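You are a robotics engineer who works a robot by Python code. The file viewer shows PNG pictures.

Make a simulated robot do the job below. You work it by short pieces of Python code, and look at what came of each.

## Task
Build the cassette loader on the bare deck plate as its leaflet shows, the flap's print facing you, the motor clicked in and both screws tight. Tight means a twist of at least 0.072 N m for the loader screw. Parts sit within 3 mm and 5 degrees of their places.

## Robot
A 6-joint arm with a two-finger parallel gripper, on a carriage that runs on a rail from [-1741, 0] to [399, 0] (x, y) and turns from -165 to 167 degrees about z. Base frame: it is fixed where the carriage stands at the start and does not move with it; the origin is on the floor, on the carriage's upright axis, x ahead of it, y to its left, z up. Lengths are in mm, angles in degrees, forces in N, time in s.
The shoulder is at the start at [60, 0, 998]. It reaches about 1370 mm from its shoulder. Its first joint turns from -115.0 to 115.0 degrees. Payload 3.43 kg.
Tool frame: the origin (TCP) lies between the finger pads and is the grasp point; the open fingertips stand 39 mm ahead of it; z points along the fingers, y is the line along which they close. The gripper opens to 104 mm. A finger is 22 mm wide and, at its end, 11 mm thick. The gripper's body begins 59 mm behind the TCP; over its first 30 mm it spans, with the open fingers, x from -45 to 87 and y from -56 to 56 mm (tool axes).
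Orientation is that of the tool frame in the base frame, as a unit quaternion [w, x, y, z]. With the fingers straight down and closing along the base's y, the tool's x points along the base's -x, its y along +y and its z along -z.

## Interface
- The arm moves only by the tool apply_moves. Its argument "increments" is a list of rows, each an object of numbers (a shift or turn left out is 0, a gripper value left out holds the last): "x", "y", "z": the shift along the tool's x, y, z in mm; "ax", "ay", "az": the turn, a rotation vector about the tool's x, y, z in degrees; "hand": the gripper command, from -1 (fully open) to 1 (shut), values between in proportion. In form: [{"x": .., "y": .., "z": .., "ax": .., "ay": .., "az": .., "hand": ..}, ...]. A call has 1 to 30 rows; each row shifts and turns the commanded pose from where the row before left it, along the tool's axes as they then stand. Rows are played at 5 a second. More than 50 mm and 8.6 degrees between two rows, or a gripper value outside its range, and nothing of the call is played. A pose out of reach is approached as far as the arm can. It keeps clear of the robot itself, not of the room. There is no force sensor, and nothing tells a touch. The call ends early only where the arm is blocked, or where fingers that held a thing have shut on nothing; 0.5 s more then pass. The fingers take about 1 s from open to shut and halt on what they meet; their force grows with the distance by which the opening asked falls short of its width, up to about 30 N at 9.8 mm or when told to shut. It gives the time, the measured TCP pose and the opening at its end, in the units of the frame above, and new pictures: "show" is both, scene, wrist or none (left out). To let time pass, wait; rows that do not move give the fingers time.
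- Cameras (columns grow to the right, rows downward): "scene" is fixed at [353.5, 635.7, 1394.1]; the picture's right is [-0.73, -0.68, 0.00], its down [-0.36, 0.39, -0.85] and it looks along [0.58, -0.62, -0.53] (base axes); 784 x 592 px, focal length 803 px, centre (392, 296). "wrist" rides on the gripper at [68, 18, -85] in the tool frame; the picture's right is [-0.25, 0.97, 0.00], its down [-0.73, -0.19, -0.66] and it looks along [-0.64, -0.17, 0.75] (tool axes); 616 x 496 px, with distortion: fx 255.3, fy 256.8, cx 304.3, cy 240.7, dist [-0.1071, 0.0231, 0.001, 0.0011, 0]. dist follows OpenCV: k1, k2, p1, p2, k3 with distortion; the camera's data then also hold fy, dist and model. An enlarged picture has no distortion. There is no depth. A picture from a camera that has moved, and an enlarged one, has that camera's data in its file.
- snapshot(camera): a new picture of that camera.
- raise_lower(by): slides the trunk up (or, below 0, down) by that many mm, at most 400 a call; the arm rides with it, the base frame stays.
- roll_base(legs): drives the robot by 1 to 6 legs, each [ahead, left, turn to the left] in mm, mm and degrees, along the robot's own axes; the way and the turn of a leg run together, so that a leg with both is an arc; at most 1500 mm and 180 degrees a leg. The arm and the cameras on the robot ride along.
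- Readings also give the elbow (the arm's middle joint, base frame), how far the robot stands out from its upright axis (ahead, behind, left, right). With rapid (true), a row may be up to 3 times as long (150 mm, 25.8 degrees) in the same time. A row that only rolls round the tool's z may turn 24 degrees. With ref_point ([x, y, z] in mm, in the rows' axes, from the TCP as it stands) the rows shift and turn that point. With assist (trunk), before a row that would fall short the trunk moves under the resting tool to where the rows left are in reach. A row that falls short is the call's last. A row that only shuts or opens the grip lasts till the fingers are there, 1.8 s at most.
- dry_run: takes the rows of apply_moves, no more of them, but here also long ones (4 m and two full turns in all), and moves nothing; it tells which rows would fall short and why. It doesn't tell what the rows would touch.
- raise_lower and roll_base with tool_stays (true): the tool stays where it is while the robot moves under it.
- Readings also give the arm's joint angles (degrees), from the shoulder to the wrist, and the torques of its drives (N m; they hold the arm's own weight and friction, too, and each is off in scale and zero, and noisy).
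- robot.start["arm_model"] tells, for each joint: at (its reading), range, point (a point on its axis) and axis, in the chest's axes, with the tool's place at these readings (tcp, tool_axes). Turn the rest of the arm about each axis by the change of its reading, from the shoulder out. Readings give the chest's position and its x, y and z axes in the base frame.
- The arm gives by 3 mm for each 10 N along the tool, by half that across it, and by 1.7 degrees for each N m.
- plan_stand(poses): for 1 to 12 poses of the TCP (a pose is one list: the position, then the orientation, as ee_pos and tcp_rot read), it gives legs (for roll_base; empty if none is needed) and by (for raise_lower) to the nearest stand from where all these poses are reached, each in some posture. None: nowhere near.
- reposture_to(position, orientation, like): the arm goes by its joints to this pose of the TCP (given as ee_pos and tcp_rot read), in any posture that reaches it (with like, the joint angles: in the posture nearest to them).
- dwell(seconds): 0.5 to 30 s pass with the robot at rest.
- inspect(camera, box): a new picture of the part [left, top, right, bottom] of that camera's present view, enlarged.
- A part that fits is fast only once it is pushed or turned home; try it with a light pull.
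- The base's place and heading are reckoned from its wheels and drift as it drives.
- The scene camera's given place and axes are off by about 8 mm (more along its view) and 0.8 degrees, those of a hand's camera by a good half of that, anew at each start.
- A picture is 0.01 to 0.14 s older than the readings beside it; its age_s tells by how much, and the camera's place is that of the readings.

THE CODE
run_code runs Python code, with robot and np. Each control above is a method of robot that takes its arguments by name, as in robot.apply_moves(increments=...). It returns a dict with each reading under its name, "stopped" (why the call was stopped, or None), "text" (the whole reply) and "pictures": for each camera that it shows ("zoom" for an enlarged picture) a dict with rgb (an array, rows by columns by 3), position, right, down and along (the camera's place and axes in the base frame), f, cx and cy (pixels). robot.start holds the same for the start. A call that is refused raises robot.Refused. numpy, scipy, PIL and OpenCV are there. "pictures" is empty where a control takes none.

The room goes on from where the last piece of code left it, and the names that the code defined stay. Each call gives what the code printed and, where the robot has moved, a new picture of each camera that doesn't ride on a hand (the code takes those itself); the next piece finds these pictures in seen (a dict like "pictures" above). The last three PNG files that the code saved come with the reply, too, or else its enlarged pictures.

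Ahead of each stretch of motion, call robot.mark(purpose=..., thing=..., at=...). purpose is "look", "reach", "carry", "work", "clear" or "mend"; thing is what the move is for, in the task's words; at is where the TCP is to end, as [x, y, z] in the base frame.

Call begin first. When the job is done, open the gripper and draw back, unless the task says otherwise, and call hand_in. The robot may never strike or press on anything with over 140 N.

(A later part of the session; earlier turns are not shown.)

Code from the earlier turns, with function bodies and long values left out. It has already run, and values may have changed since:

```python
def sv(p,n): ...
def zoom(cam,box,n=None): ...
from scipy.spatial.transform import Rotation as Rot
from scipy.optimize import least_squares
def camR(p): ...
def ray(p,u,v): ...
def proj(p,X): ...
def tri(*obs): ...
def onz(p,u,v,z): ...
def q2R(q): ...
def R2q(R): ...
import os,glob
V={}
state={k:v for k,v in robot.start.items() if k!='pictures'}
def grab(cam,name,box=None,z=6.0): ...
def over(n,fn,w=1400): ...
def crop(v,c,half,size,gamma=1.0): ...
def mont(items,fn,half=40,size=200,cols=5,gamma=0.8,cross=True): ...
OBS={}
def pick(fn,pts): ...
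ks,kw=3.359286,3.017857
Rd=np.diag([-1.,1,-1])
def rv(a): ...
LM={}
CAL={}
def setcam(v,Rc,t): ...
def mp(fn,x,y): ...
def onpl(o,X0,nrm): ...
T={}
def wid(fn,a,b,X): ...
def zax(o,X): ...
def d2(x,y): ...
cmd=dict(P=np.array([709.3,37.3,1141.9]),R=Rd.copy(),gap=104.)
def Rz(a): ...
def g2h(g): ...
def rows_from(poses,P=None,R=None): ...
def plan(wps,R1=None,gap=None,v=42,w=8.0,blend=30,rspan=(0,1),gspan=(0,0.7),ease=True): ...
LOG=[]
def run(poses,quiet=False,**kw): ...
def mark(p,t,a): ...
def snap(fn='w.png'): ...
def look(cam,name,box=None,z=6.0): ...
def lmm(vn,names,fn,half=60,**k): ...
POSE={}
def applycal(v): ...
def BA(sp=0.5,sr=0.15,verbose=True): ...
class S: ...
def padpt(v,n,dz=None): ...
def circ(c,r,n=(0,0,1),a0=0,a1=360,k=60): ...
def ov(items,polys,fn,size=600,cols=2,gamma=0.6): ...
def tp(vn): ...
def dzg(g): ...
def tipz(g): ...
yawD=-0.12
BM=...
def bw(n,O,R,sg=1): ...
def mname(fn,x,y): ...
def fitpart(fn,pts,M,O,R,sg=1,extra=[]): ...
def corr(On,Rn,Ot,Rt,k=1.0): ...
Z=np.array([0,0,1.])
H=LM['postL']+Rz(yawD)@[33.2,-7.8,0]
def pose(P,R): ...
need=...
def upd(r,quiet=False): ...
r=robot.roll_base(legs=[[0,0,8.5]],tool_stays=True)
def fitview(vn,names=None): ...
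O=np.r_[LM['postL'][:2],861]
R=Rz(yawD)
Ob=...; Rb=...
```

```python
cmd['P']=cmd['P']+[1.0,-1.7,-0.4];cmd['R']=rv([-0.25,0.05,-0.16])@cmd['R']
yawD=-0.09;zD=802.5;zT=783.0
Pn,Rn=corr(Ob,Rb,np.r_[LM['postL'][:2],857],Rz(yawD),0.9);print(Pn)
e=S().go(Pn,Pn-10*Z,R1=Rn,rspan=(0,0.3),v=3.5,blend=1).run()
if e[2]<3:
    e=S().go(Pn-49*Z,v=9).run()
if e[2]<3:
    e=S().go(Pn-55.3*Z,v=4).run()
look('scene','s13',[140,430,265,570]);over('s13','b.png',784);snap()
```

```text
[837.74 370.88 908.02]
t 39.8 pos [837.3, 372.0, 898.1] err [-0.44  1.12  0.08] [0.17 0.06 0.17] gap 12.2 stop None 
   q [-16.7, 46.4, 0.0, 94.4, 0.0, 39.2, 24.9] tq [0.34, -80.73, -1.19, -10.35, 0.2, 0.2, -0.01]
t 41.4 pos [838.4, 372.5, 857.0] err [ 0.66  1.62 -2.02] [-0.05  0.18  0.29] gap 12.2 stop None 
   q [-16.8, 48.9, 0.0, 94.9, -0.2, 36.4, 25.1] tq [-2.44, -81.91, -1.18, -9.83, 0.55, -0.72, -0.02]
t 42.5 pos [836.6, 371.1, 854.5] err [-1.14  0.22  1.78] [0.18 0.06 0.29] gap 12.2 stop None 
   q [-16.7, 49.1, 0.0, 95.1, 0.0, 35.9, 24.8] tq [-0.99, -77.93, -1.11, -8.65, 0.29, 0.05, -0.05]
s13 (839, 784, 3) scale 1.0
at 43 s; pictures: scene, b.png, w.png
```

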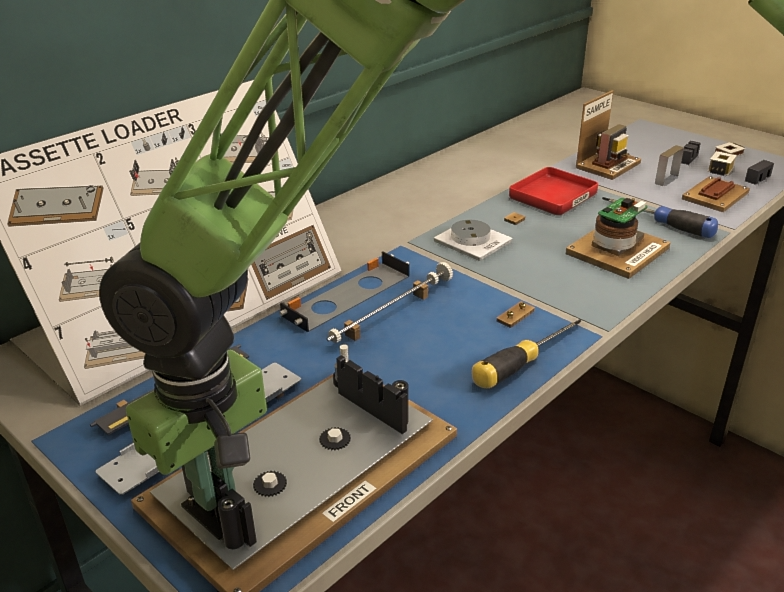

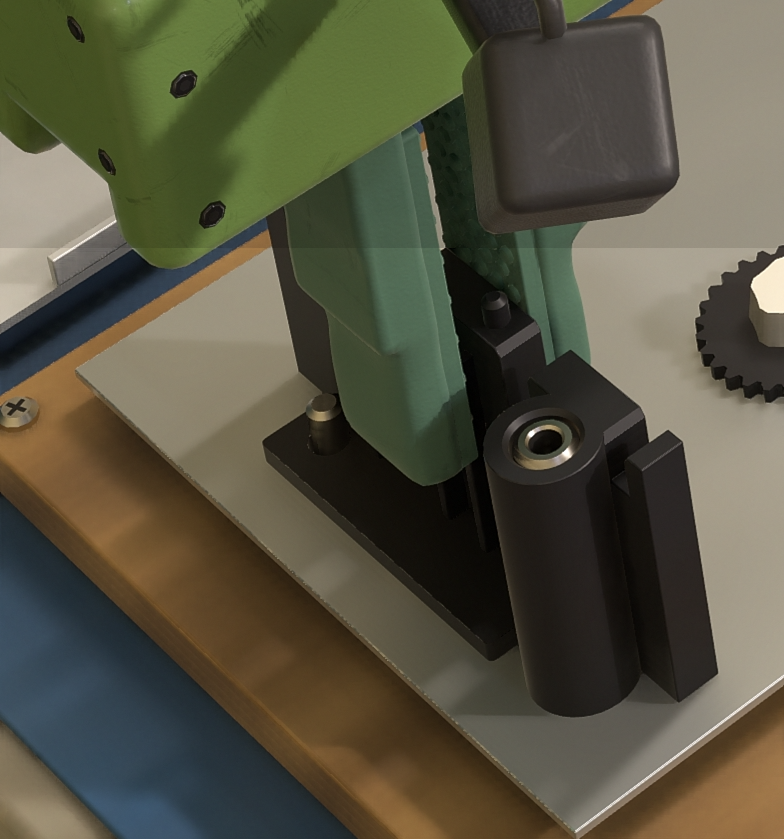

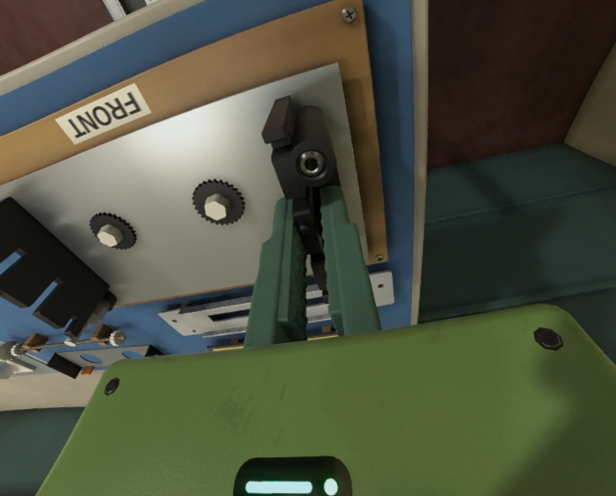

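```python
mont([('s0','tray',np.array([618,520])*ks,420)],'x1.png',size=1000,cols=1);mont([('w0','tray',np.array([722,550])*kw,360)],'x2.png',size=1000,cols=1)
for n,(a,b) in {'trRfo':((955,306),(204,609)),'trRro':((762,214),(260,739)),'trLfo':((219,700),(915,485)),'trLro':((28,585),(930,624)),'trLfb':((225,794),(901,430)),'hL':((343,615),(719,540)),'hR':((674,439),(413,595)),'pinf':((144,727),(947,488)),'pinr':((35,660),(956,573)),'shL':((369,847),(926,316)),'tabL':((176,552),(811,620)),'tabL2':((96,593),(880,610)),'tabR':((732,267),(299,707)),'tabR2':((664,301),(365,698)),'leaf':((467,355),(479,717))}.items():
    T[n],e=tri(mp('x1.png',*a),mp('x2.png',*b));print(n,T[n],e)
os.remove('x1.png');os.remove('x2.png')
def box(lo,hi):
    (a,b,c),(d,e,f)=lo,hi
    return [np.array(p,float) for p in ([[a,b,c],[d,b,c],[d,e,c],[a,e,c],[a,b,c]],[[a,b,f],[d,b,f],[d,e,f],[a,e,f],[a,b,f]],[[a,b,c],[a,b,f]],[[d,b,c],[d,b,f]],[[d,e,c],[d,e,f]],[[a,e,c],[a,e,f]])]
def tf(pl,O,R): return [np.array(O)+np.atleast_2d(p)@R.T for p in pl]
TR=[]
for s in(-1,1):
    TR+=box((-28,s*95,0),(28,s*98,22))+box((24,s*65,2),(28,s*85,16))+[circ([0,s*45,2],17)]+[circ([x,s*107,15],3,(0,1,0)) for x in(-16,16)]
Ot=np.r_[(T['hL']+T['hR'])[:2]/2,zT];d=T['trLro']-T['trRro']+T['trLfo']-T['trRfo'];yawT=-np.degrees(np.arctan2(d[0],d[1]));print(Ot,yawT)
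ov([('s0',Ot+[0,80,10],45),('s0',Ot+[0,-80,10],45),('w0',Ot+[0,80,10],45),('w0',Ot+[0,-80,10],45)],[tf(TR,Ot,Rz(yawT))],'a.png',size=600)
```

```text
trRfo [1024.71 -107.52  805.18] [0.19, 0.19]
trRro [1080.99 -109.01  804.6 ] [0.13, 0.13]
trLfo [1030.07   88.79  804.79] [0.86, 0.86]
trLro [1085.38   87.55  804.21] [0.02, 0.02]
trLfb [1029.66   89.14  783.4 ] [0.32, 0.32]
hL [1056.16   34.72  784.68] [0.06, 0.06]
hR [1053.97  -54.7   784.99] [0.09, 0.09]
pinf [1040.99   97.74  797.59] [0.23, 0.23]
pinr [1073.25   97.05  797.69] [0.42, 0.42]
shL [979.1   97.95 800.51] [0.12, 0.12]
tabL [1080.29   55.44  798.77] [0.19, 0.19]
tabL2 [1081.57   74.84  798.34] [0.42, 0.42]
tabR [1076.99  -95.84  798.75] [0.05, 0.05]
tabR2 [1077.31  -75.71  799.39] [0.25, 0.25]
leaf [1108.65  -48.39  785.77] [0.27, 0.27]
[1055.06   -9.99  783.  ] -1.4223126932024552
at 43 s; pictures: a.png
```

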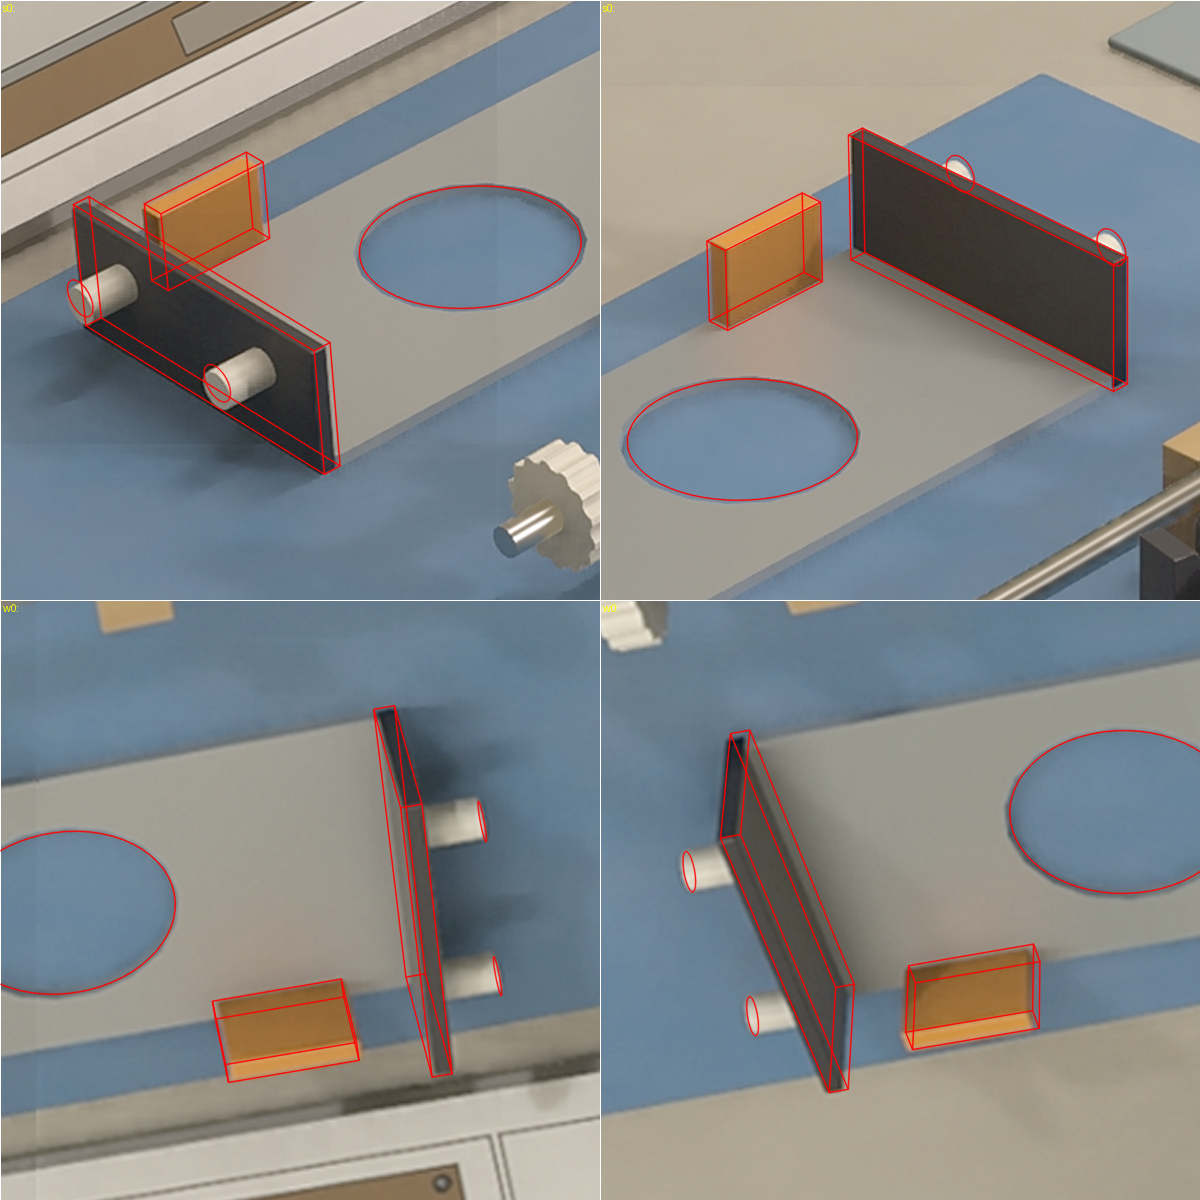

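```python
G=Ot+Rz(yawT)@[26.3,-75.7,0];G[2]=809.8;print(G)
mark('clear','left side bracket',cmd['P']+50*Z)
S().grip(30).run(quiet=True)
mark('reach','cassette holder',G)
S().go([*cmd['P'][:2],915],[930,120,910],[G[0],G[1],870],G,R1=Rz(90+yawT)@Rd,rspan=(0.09,0.85),blend=28,v=42,gap=18,gspan=(0.3,0.6)).dry().run()
look('wrist','w14',[130,0,520,330]);over('w14','a.png',1000)
look('scene','s14',[320,205,440,300]);over('s14','b.png',784)
```

```text
[1079.48  -86.32  809.8 ]
17 rows; every row is in reach
t 47.2 pos [1077.9, -84.8, 807.1] err [-1.58  1.52 -2.7 ] [0.08 0.08 0.13] gap 17.9 stop None 
   q [13.5, 62.9, 0.0, 65.5, 0.1, 51.8, -93.9] tq [0.53, -90.6, -0.98, -10.07, 0.02, 0.02, -0.07]
w14 (2238, 2704, 3) scale 2.704
s14 (591, 783, 3) scale 0.9987244897959184
at 47 s; pictures: scene, a.png, b.png
```

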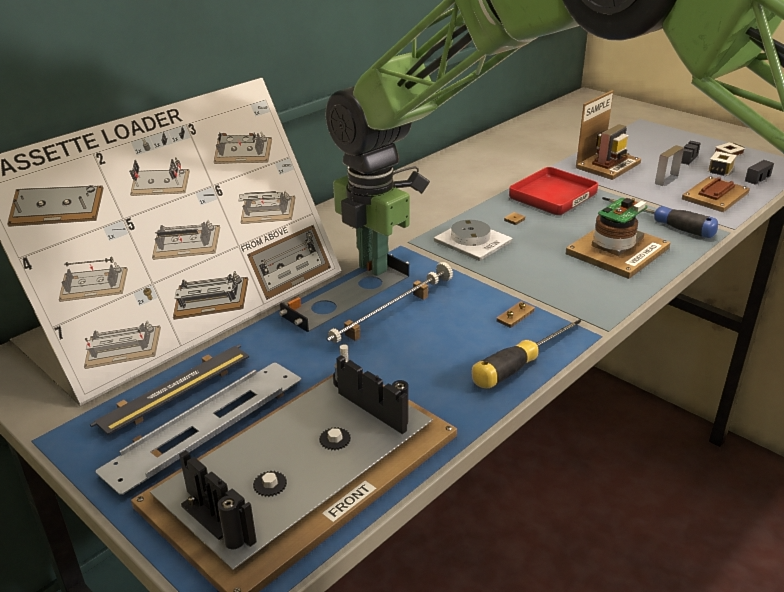

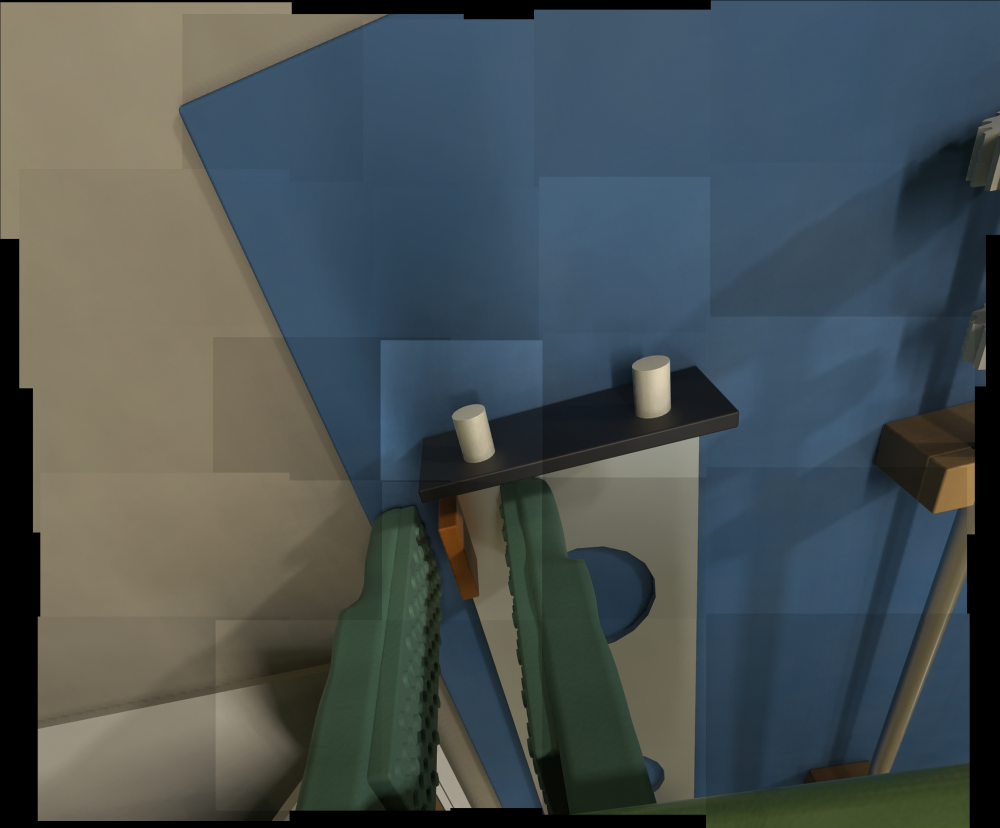

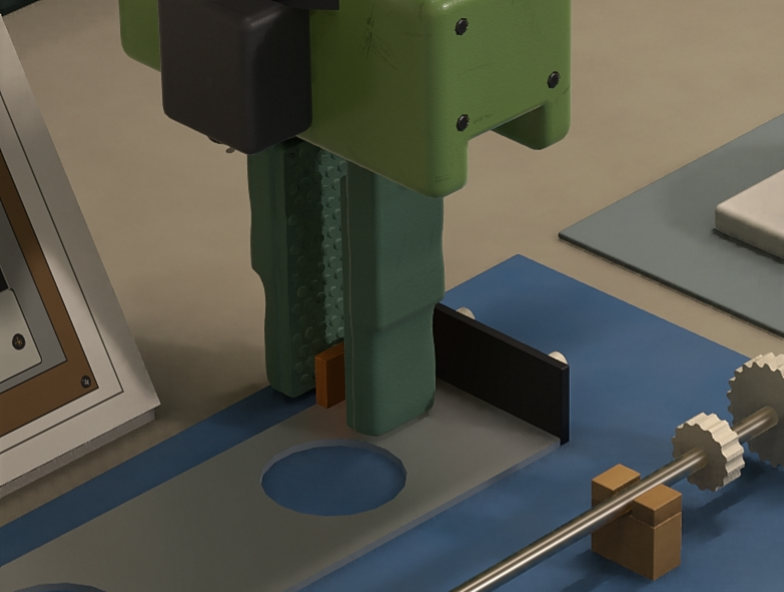

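```python
TM={}
for sn,s in(('R',-1),('L',1)):
    for fn_,x in(('f',-28.1),('r',28.1)):
        for zn,z in(('t',21.8),('b',0)):
            for yn,y in(('o',98.2),('i',95.2)): TM[sn+fn_+zn+yn]=(x,s*y,z)
    TM[sn+'pf']=(-16.1,s*107.3,14.7);TM[sn+'pr']=(16.1,s*107.3,14.7);TM[sn+'h']=(0,s*44.8,2)
def fromov(vn,k,L): return [((V[vn],(x+.5)*k,(y+.5)*k),n) for x,y,n in L]
O_,R_=fitpart(None,[],TM,Ot,Rz(yawT),extra=fromov('w14',2.704,[(419,492,'Rrto'),(738,410,'Rfto'),(696,365,'Rfbo'),(423,439,'Rrbo'),(739,425,'Rfti'),(651,362,'Rpf'),(468,412,'Rpr')]))
P,R=tp('w14');print('tab rel TCP',O_+R_@[26.2,-75.7,2]-P)
```

```text
origin [1054.34   -9.83  779.96] d [-0.72  0.16 -3.04] rot [-0.09 -0.06  0.74] res [1.4 1.9 0.6 0.9 4.7 1.1 1.2]
tab rel TCP [  1.74  -1.03 -24.99]
at 47 s; pictures: none, as the robot has not moved
```

```python
S().go(cmd['P']+[1.5,-0.5,0],v=5,ease=False).grip(0).run()
DC=np.r_[(LM['postL']+LM['postR'])[:2]/2,zD];RD=Rz(yawD)
Otgt=DC+RD@[31.85,0,23.3+3.05-14.7];print(DC,Otgt)
Hh=Otgt+RD@[26.3,-75.3,0];Hh[2]=809.8+(850-783)
mark('carry','cassette holder',[Hh[0],Hh[1],841])
assert 2<state['finger_gap']<6
S().go([*cmd['P'][:2],850],[1040,-50,905],[Hh[0],Hh[1],905],[Hh[0],Hh[1],885],R1=Rz(90+yawD)@Rd,blend=30,v=32).run()
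look('wrist','w15',[0,0,616,330]);over('w15','a.png')
look('scene','s15',[160,300,420,500]);over('s15','b.png',1300)
```

```text
t 48.3 pos [1080.9, -83.9, 805.8] err [-0.08  2.92 -4.  ] [0.08 0.08 0.13] gap 4.0 stop None 
   q [13.5, 63.0, 0.0, 65.2, 0.0, 51.8, -93.8] tq [-0.19, -97.04, -1.3, -11.37, 0.05, 0.27, -0.24]
[803.68 264.43 802.5 ] [835.53 264.38 814.15]
t 51.7 pos [859.8, 192.5, 882.5] err [-1.92  3.46 -2.5 ] [ 0.16 -0.    0.09] gap 4.0 stop None 
   q [-4.6, 45.3, 0.0, 100.2, 0.1, 34.6, -77.2] tq [0.46, -78.26, -0.83, -9.58, -0.02, 0.08, -0.1]
w15 (2299, 4225, 3) scale 3.017857142857143
s15 (1199, 1560, 3) scale 1.2
at 52 s; pictures: scene, a.png, b.png
```

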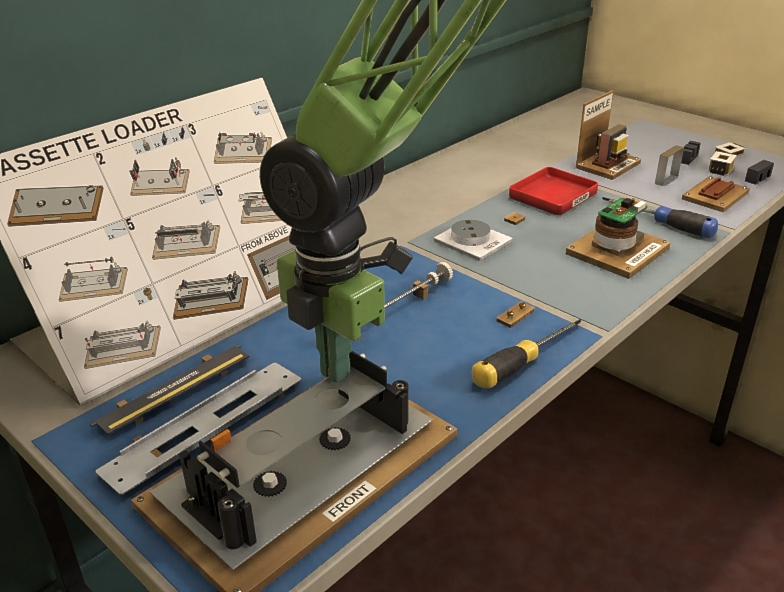

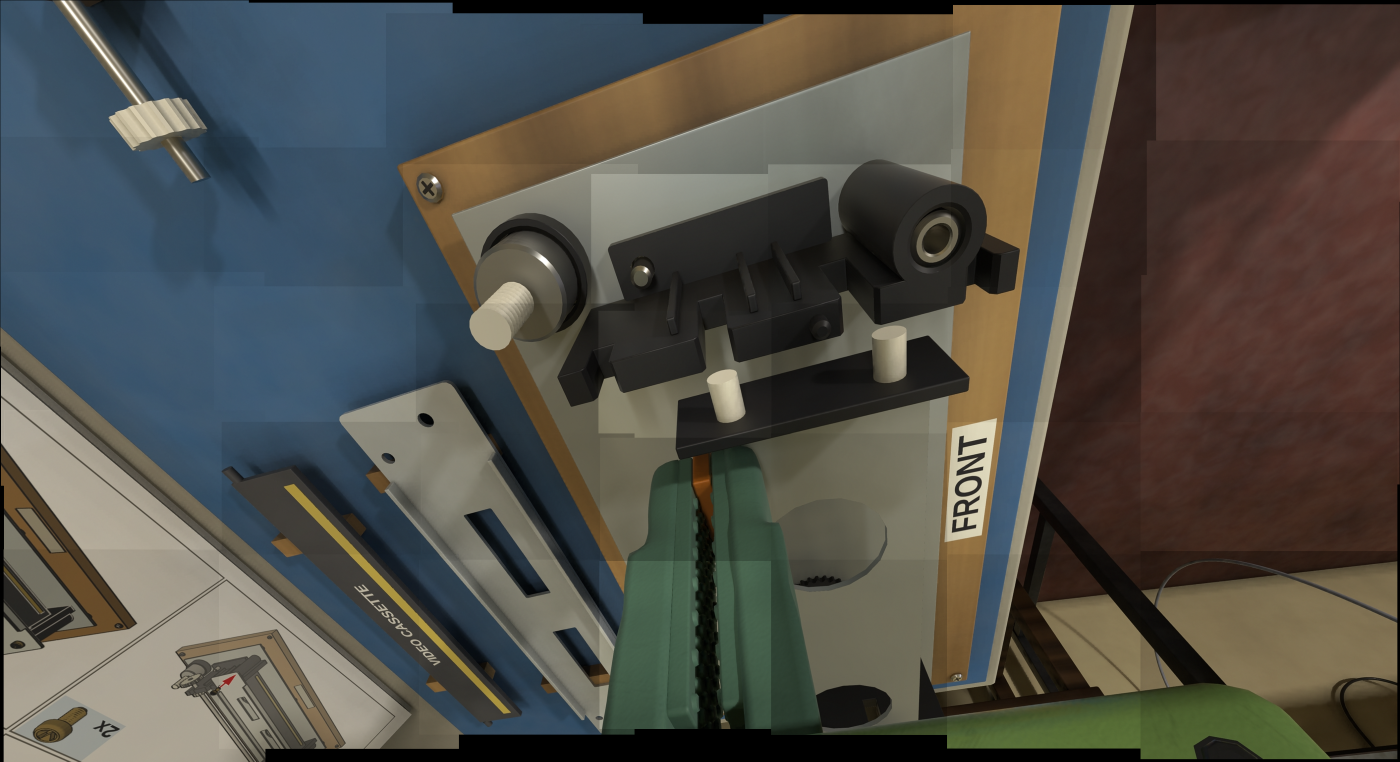

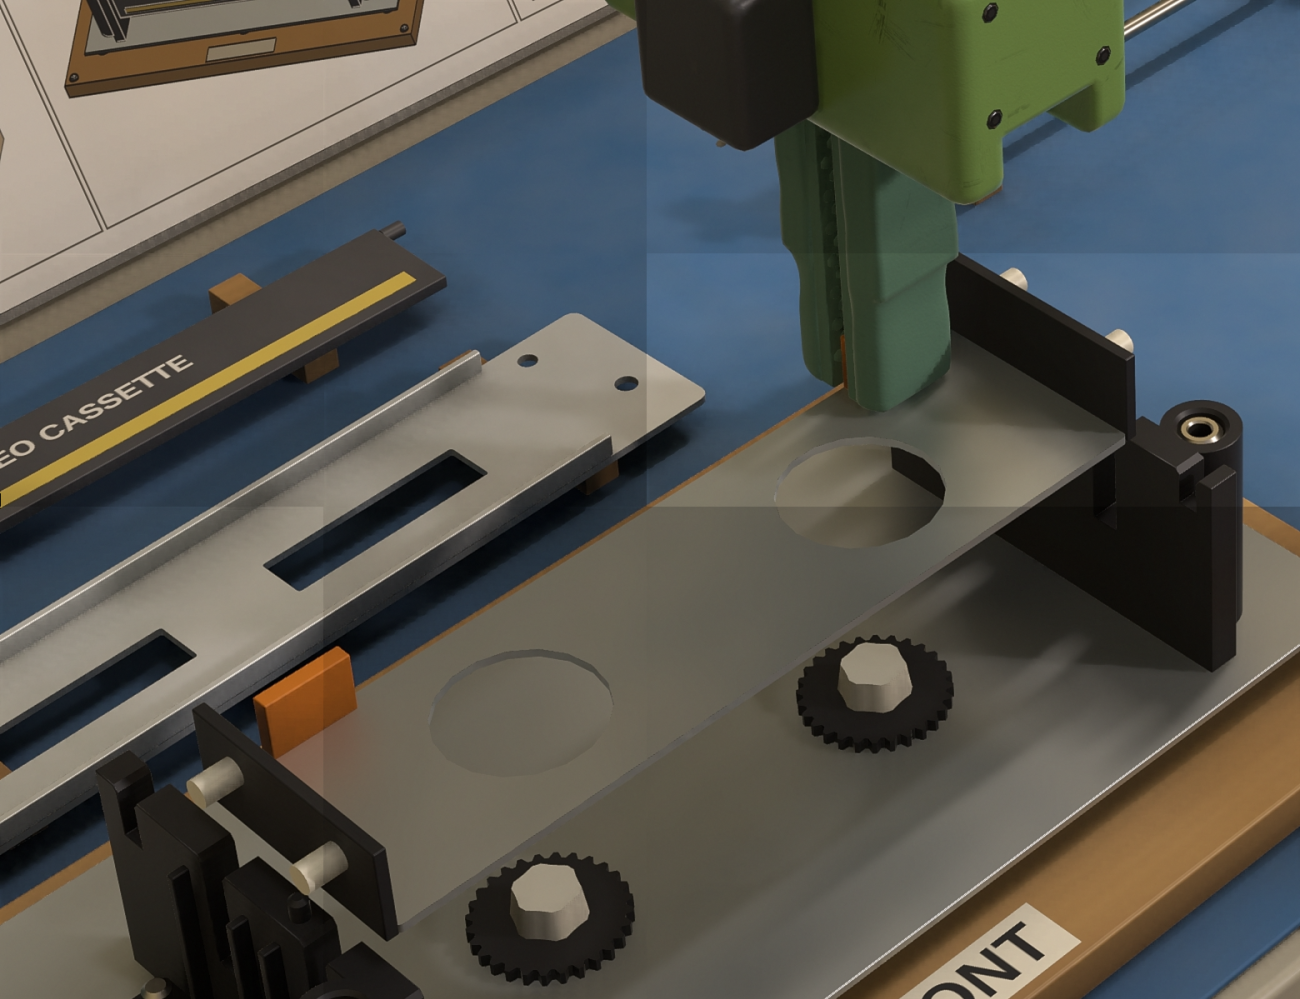

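```python
lmm('w15',['scrBR','pinR','postR','tpR1','tpR2','st1','scrFL'],'a.png',half=110,size=250,cols=4,gamma=0.6)
O=np.r_[Otgt[:2],858]
def pm(vn,names,M,O,R,h): return [(vn,n,proj(V[vn],O+R@np.array(M[n])),h) for n in names]
mont(pm('w15',['Rrto','Rfto','Rfbo','Rrbo','Rpf','Rpr'],TM,O,RD,100)+pm('s15',['Rfto','Rfbo','Lrto','Lfto','Lfbo','Lpf','Lpr'],TM,O,RD,50),'b.png',size=250,cols=5,gamma=0.55)
```

```text
at 52 s; pictures: a.png, b.png
```

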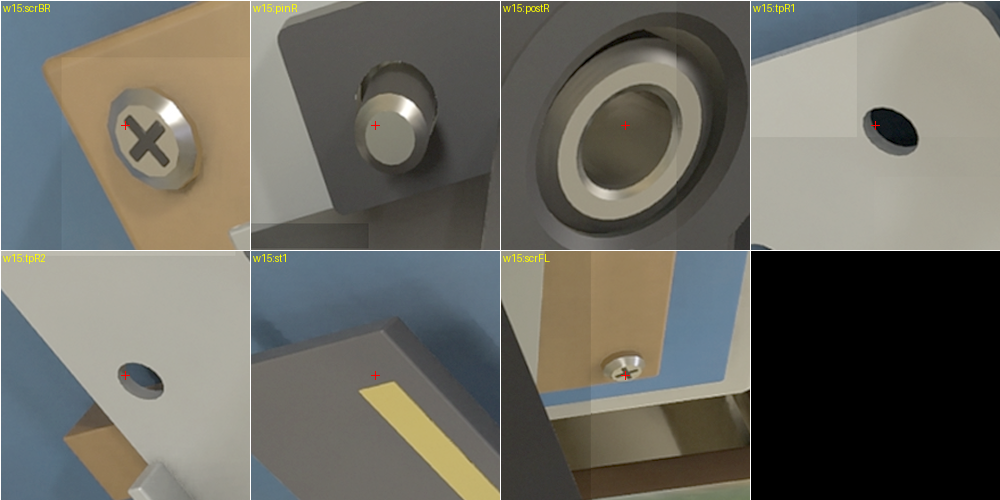

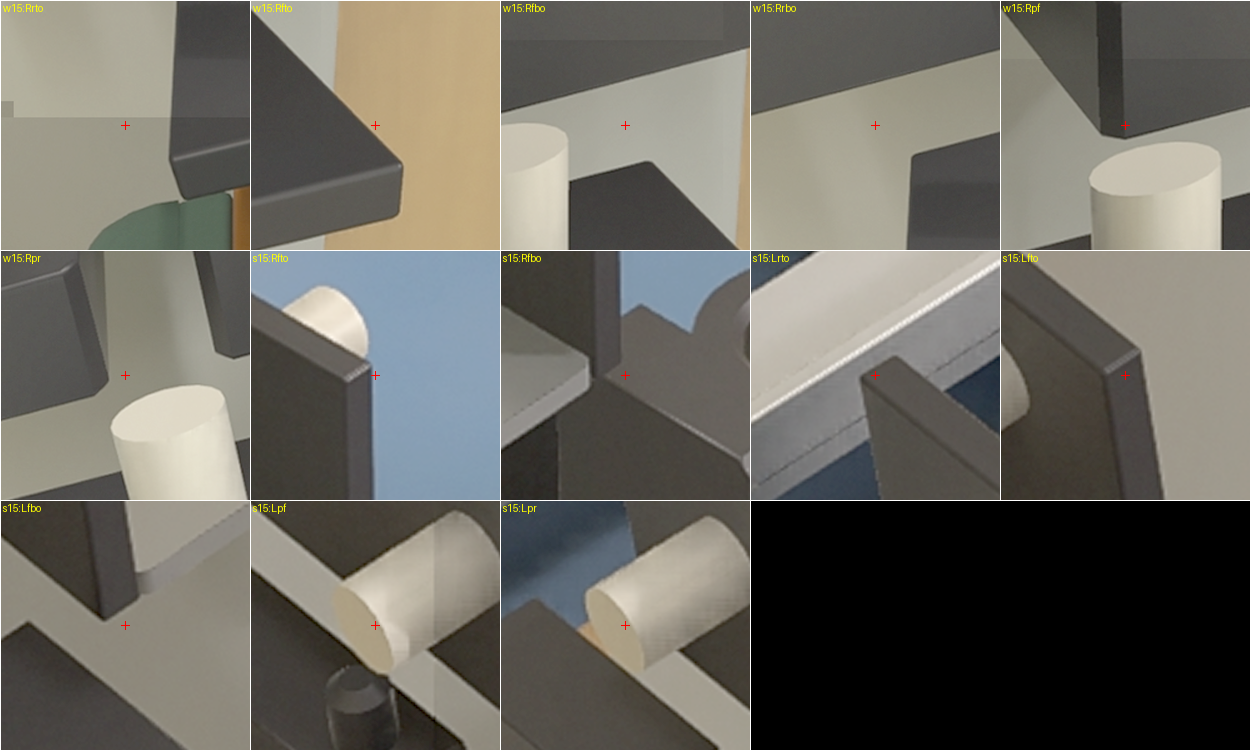

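```python
pick('a.png',[(147,141),(390,138),(628,143),(891,131),(141,381),(395,381),(359,391,'st2'),(626,374)])
fitview('w15')
Ob,Rb=fitpart('b.png',[(169,160),(404,165),(651,160),(912,156),(1155,169),(168,413),(372,364),(621,360),(860,377),(1108,373),(105,622),(364,629),(616,629)],TM,O,RD)
```

```text
w15 d [ 0.79 -1.36  1.09 -0.09  0.12 -0.03] vs cmd [-1.12  2.1  -1.41] [0.08 0.12 0.06] res [1.3 0.8 0.6 0.6 0.3 2.3 1.7 0.2]
origin [834.8  265.55 859.17] d [-0.74  1.17  1.17] rot [-0.03  0.11 -0.04] res [2.5 1.2 2.  1.3 2.8 2.3 3.5 5.3 1.1 2.1 3.8 1.2 1.8]
at 52 s; pictures: none, as the robot has not moved
```

```python
Pn,Rn=corr(Ob,Rb,np.r_[Otgt[:2],856.5],RD,0.5);Pn[1]-=0.2;print(Pn)
e=S().go(Pn,Pn-21*Z,R1=Rn,rspan=(0,0.2),v=4.5,blend=1).run()
if state['joint torques'][1]<-74:
    e=S().go(Pn-(856.5-Otgt[2]-0.1)*Z,v=7).run()
look('wrist','w16',[130,0,520,330]);over('w16','a.png',1000)
look('scene','s16',[170,340,420,530]);over('s16','b.png',1300)
```

```text
[862.45 187.68 882.34]
t 53.5 pos [861.9, 189.0, 861.2] err [-0.55  1.32 -0.14] [ 0.15  0.06 -0.09] gap 4.0 stop None 
   q [-4.4, 46.8, 0.0, 100.4, 0.2, 32.9, -77.5] tq [2.19, -80.84, -1.39, -8.52, -0.19, -0.05, 0.04]
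t 54.9 pos [861.6, 189.2, 840.7] err [-0.85  1.52  0.61] [0.15 0.06 0.07] gap 4.0 stop None 
   q [-4.3, 48.1, 0.0, 100.8, 0.4, 30.9, -77.7] tq [1.8, -78.71, -1.03, -8.75, -0.4, 0.21, -0.07]
w16 (2238, 2704, 3) scale 2.704
s16 (1139, 1500, 3) scale 1.1538461538461537
at 55 s; pictures: scene, a.png, b.png
```

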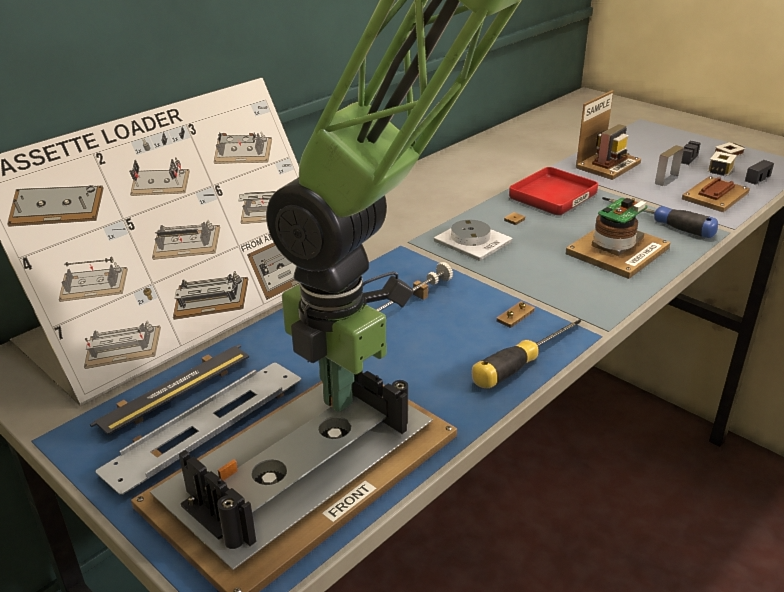

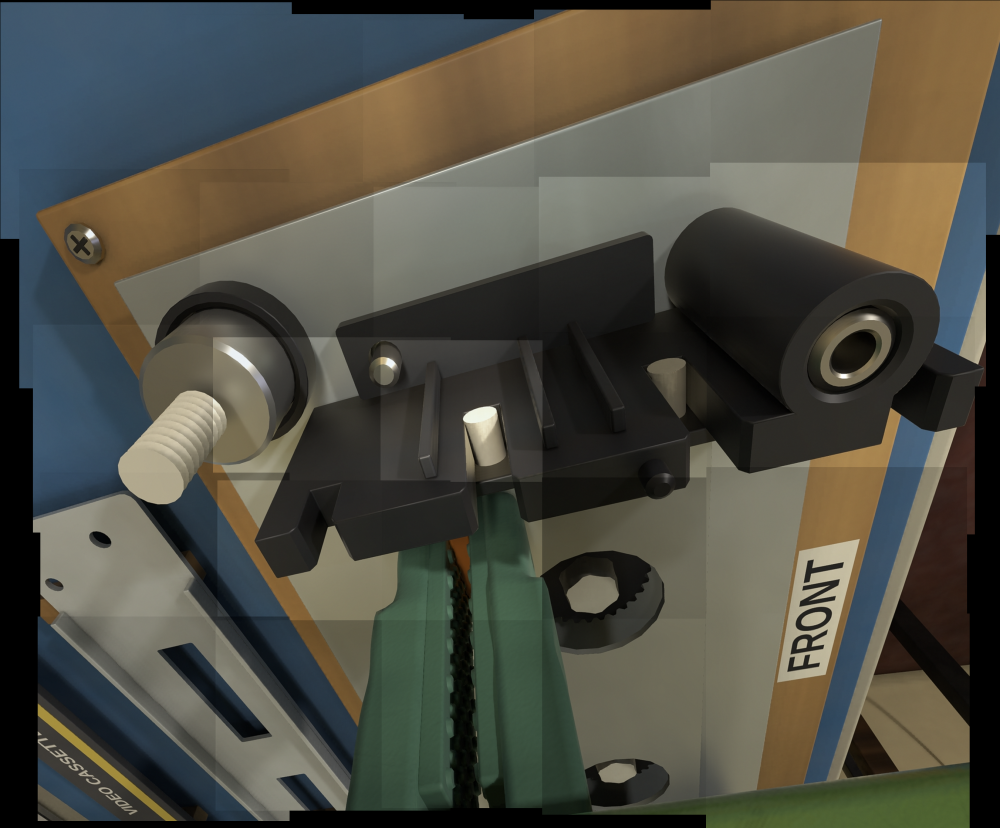

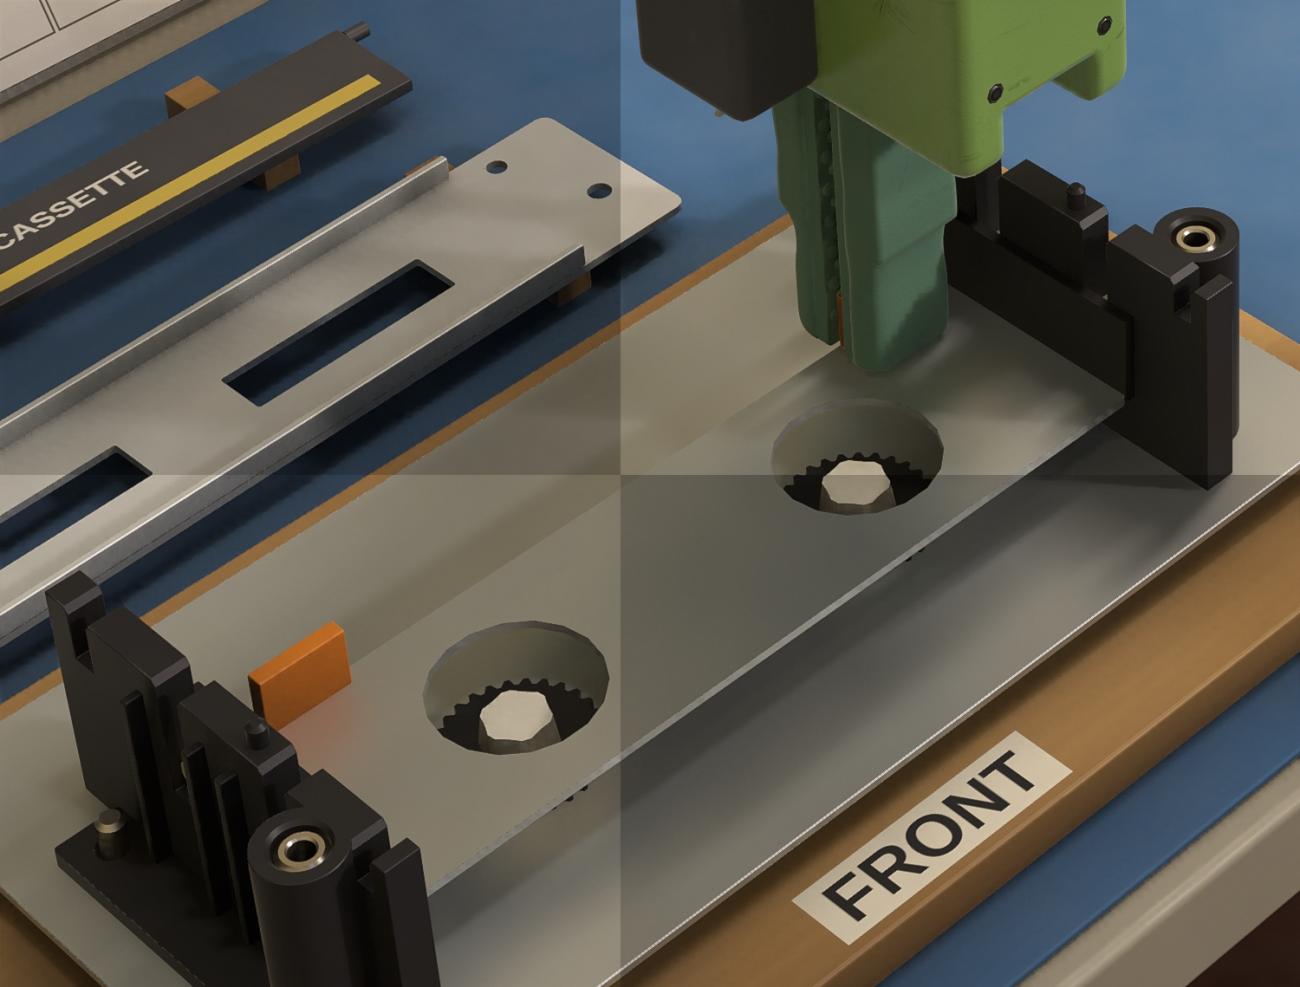

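```python
Y=(0,1,0)
def shaft_model():
    m=[circ([0,106.9,0],2.55,Y)]
    for y in(98.3,92.2,-92.2,-98.3): m+=[circ([0,y,0],9.2,Y),circ([0,y,0],2.55,Y)]
    for y in(-118.5,-124.6): m+=[circ([0,y,0],14.2,Y),circ([0,y,0],2.55,Y)]
    return m+[np.array([[0,107,0],[0,-125,0.]])]
Os=np.array([979.0,-9.0,800.5]);SM=shaft_model()
look('scene','s17',[315,250,460,350])
ov([('s17',Os+[0,95,0],25),('s17',Os+[0,-105,0],30),('w15',Os+[0,95,0],28),('w0',Os+[0,95,0],25),('w0',Os+[0,-105,0],30),('w8',Os+[0,-105,0],30)],[tf(SM,Os,Rz(0))],'a.png',size=450,cols=3)
```

```text
at 55 s; pictures: a.png
```

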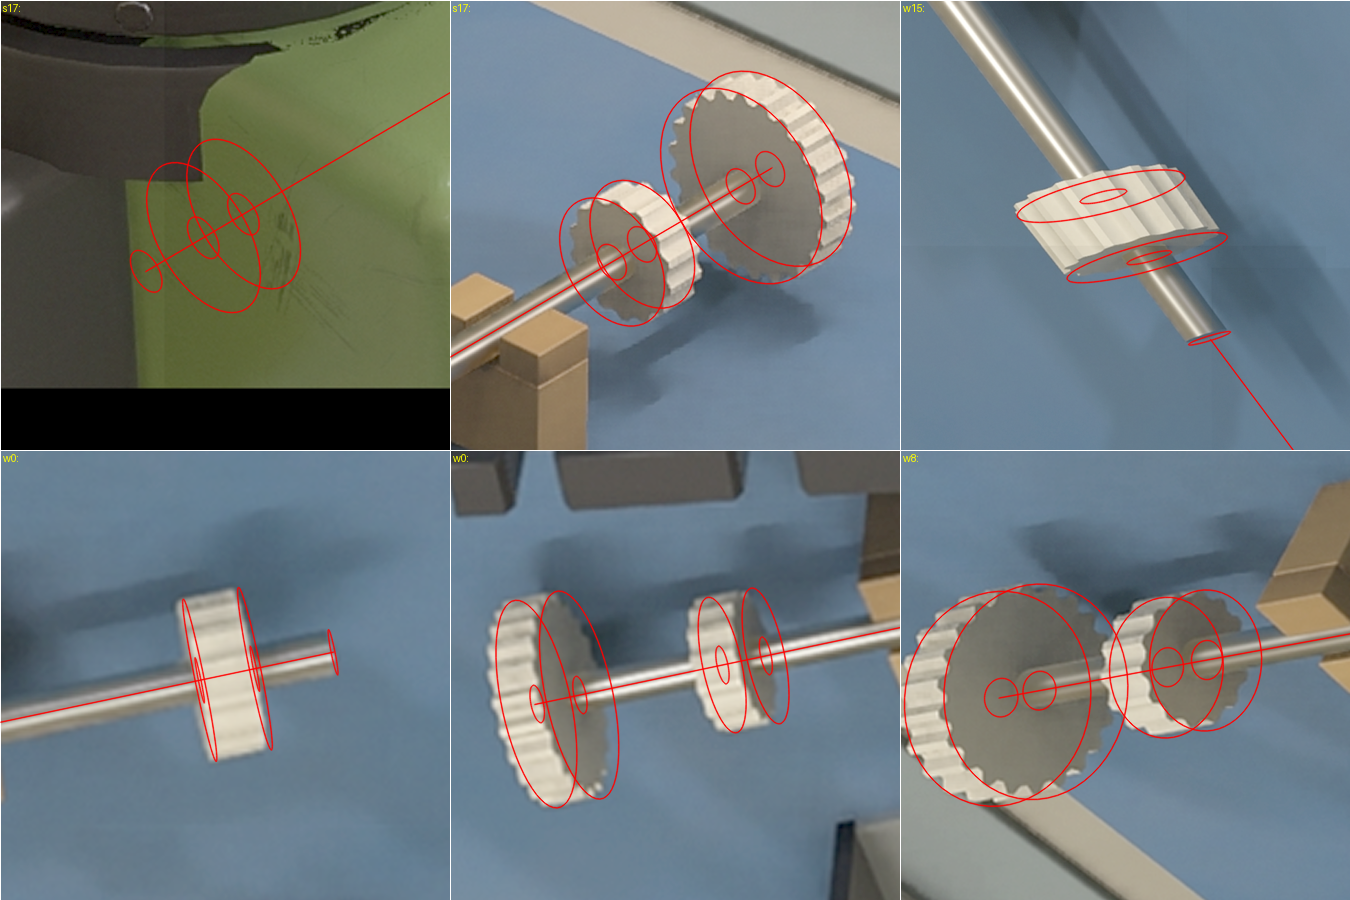

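```python
Os=np.array([979.0,-9.65,800.5])
G=Os+[0.5,-40,13.6]
mark('clear','cassette holder',cmd['P']+60*Z)
S().grip(18).run(quiet=True)
mark('reach','gear shaft',G)
S().go([*cmd['P'][:2],912],[930,70,905],[G[0],G[1],865],G,R1=Rz(90)@Rd,blend=20,v=40).wait().grip(0).run()
snap('c.png')
assert 3.5<state['finger_gap']<6.5
Stgt=DC+RD@[75.8,0,38.6+2.55]
Hh=Stgt+RD@[0.5,-40.8,0]
mark('carry','gear shaft',[Hh[0],Hh[1],857])
S().go([G[0],G[1],895],[Hh[0],Hh[1],900],[Hh[0],Hh[1],885],R1=Rz(90+yawD)@Rd,blend=35,v=35).run()
look('wrist','w18',[0,0,616,330]);over('w18','a.png')
look('scene','s18',[150,310,400,490]);over('s18','b.png',1300)
```

```text
t 59.2 pos [979.1, -47.9, 812.3] err [-0.4   1.75 -1.8 ] [ 0.32 -0.16  0.  ] gap 4.6 stop None 
   q [11.9, 55.2, 0.0, 85.5, 0.5, 39.1, -94.1] tq [-0.05, -87.1, -0.64, -8.02, -0.1, 0.55, -0.04]
t 62.3 pos [880.2, 225.5, 885.9] err [0.28 1.99 0.9 ] [ 0.32 -0.    0.09] gap 4.6 stop None 
   q [-6.4, 46.6, 0.0, 96.2, 0.5, 37.0, -75.7] tq [0.28, -80.21, -0.41, -9.59, -0.22, 0.0, 0.01]
w18 (2299, 4225, 3) scale 3.017857142857143
s18 (1079, 1499, 3) scale 1.153076923076923
at 62 s; pictures: scene, c.png, a.png, b.png
```

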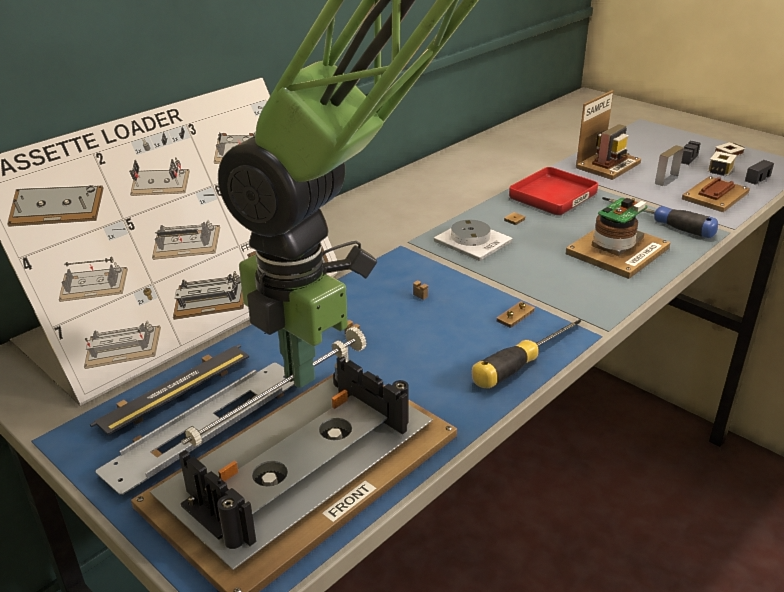

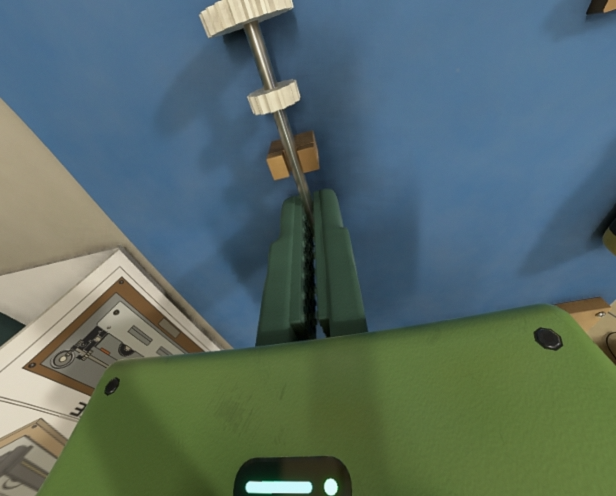

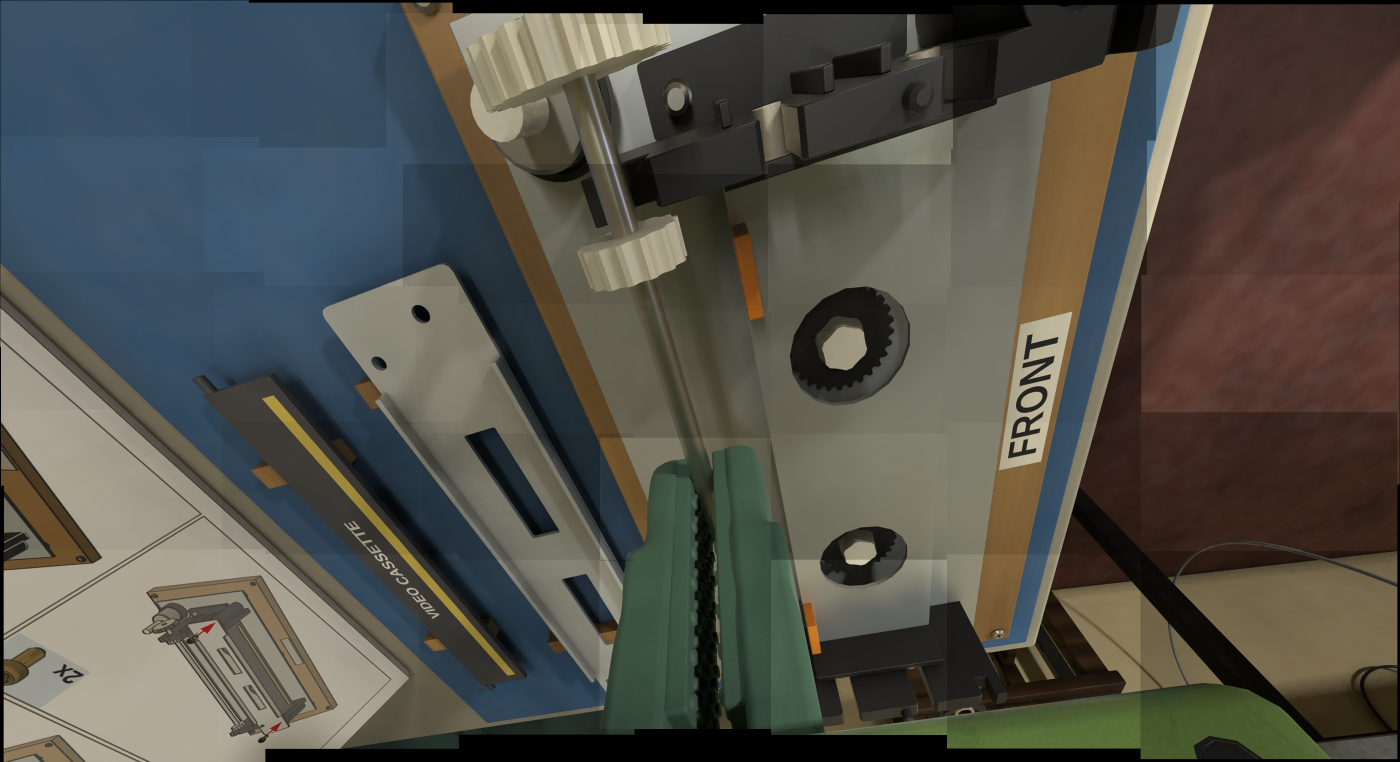

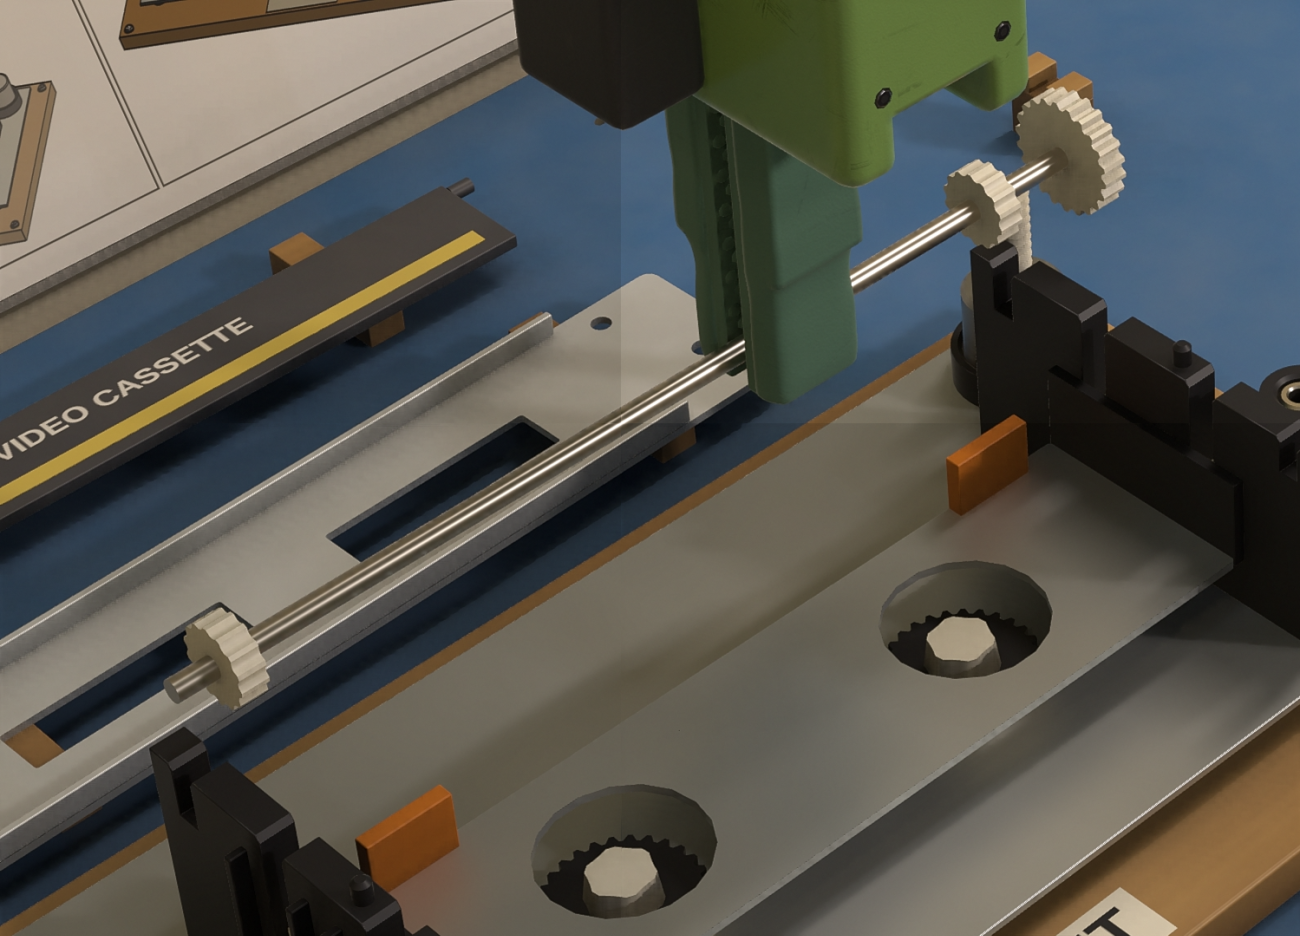

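```python
lmm('w18',['pinR','hubR','hubL','tpR1','tpR2','st1','scrFL'],'a.png',half=110,size=250,cols=4,gamma=0.6)
SP={'end':(0,107.5,0),'Lo':(0,98.75,0),'Ri':(0,-92.65,0),'Ro':(0,-98.75,0),'Bi':(0,-119,0)}
O=np.r_[Stgt[:2],871.4]
OR=np.r_[LM['postR'][:2],zD];OL=np.r_[LM['postL'][:2],zD]
mont(pm('w18',['Ro','Bi'],SP,O,RD,110)+pm('s18',['end','Ri','Bi'],SP,O,RD,45)+[('s18','L'+n,proj(V['s18'],bw(n,OL,RD,-1)),45) for n in('rti',)]+[('s18','R'+n,proj(V['s18'],bw(n,OR,RD)),45) for n in('rti',)]+[('w18','R'+n,proj(V['w18'],bw(n,OR,RD)),90) for n in('rti',)],'b.png',size=300,cols=4,gamma=0.55)
```

```text
at 62 s; pictures: a.png, b.png
```

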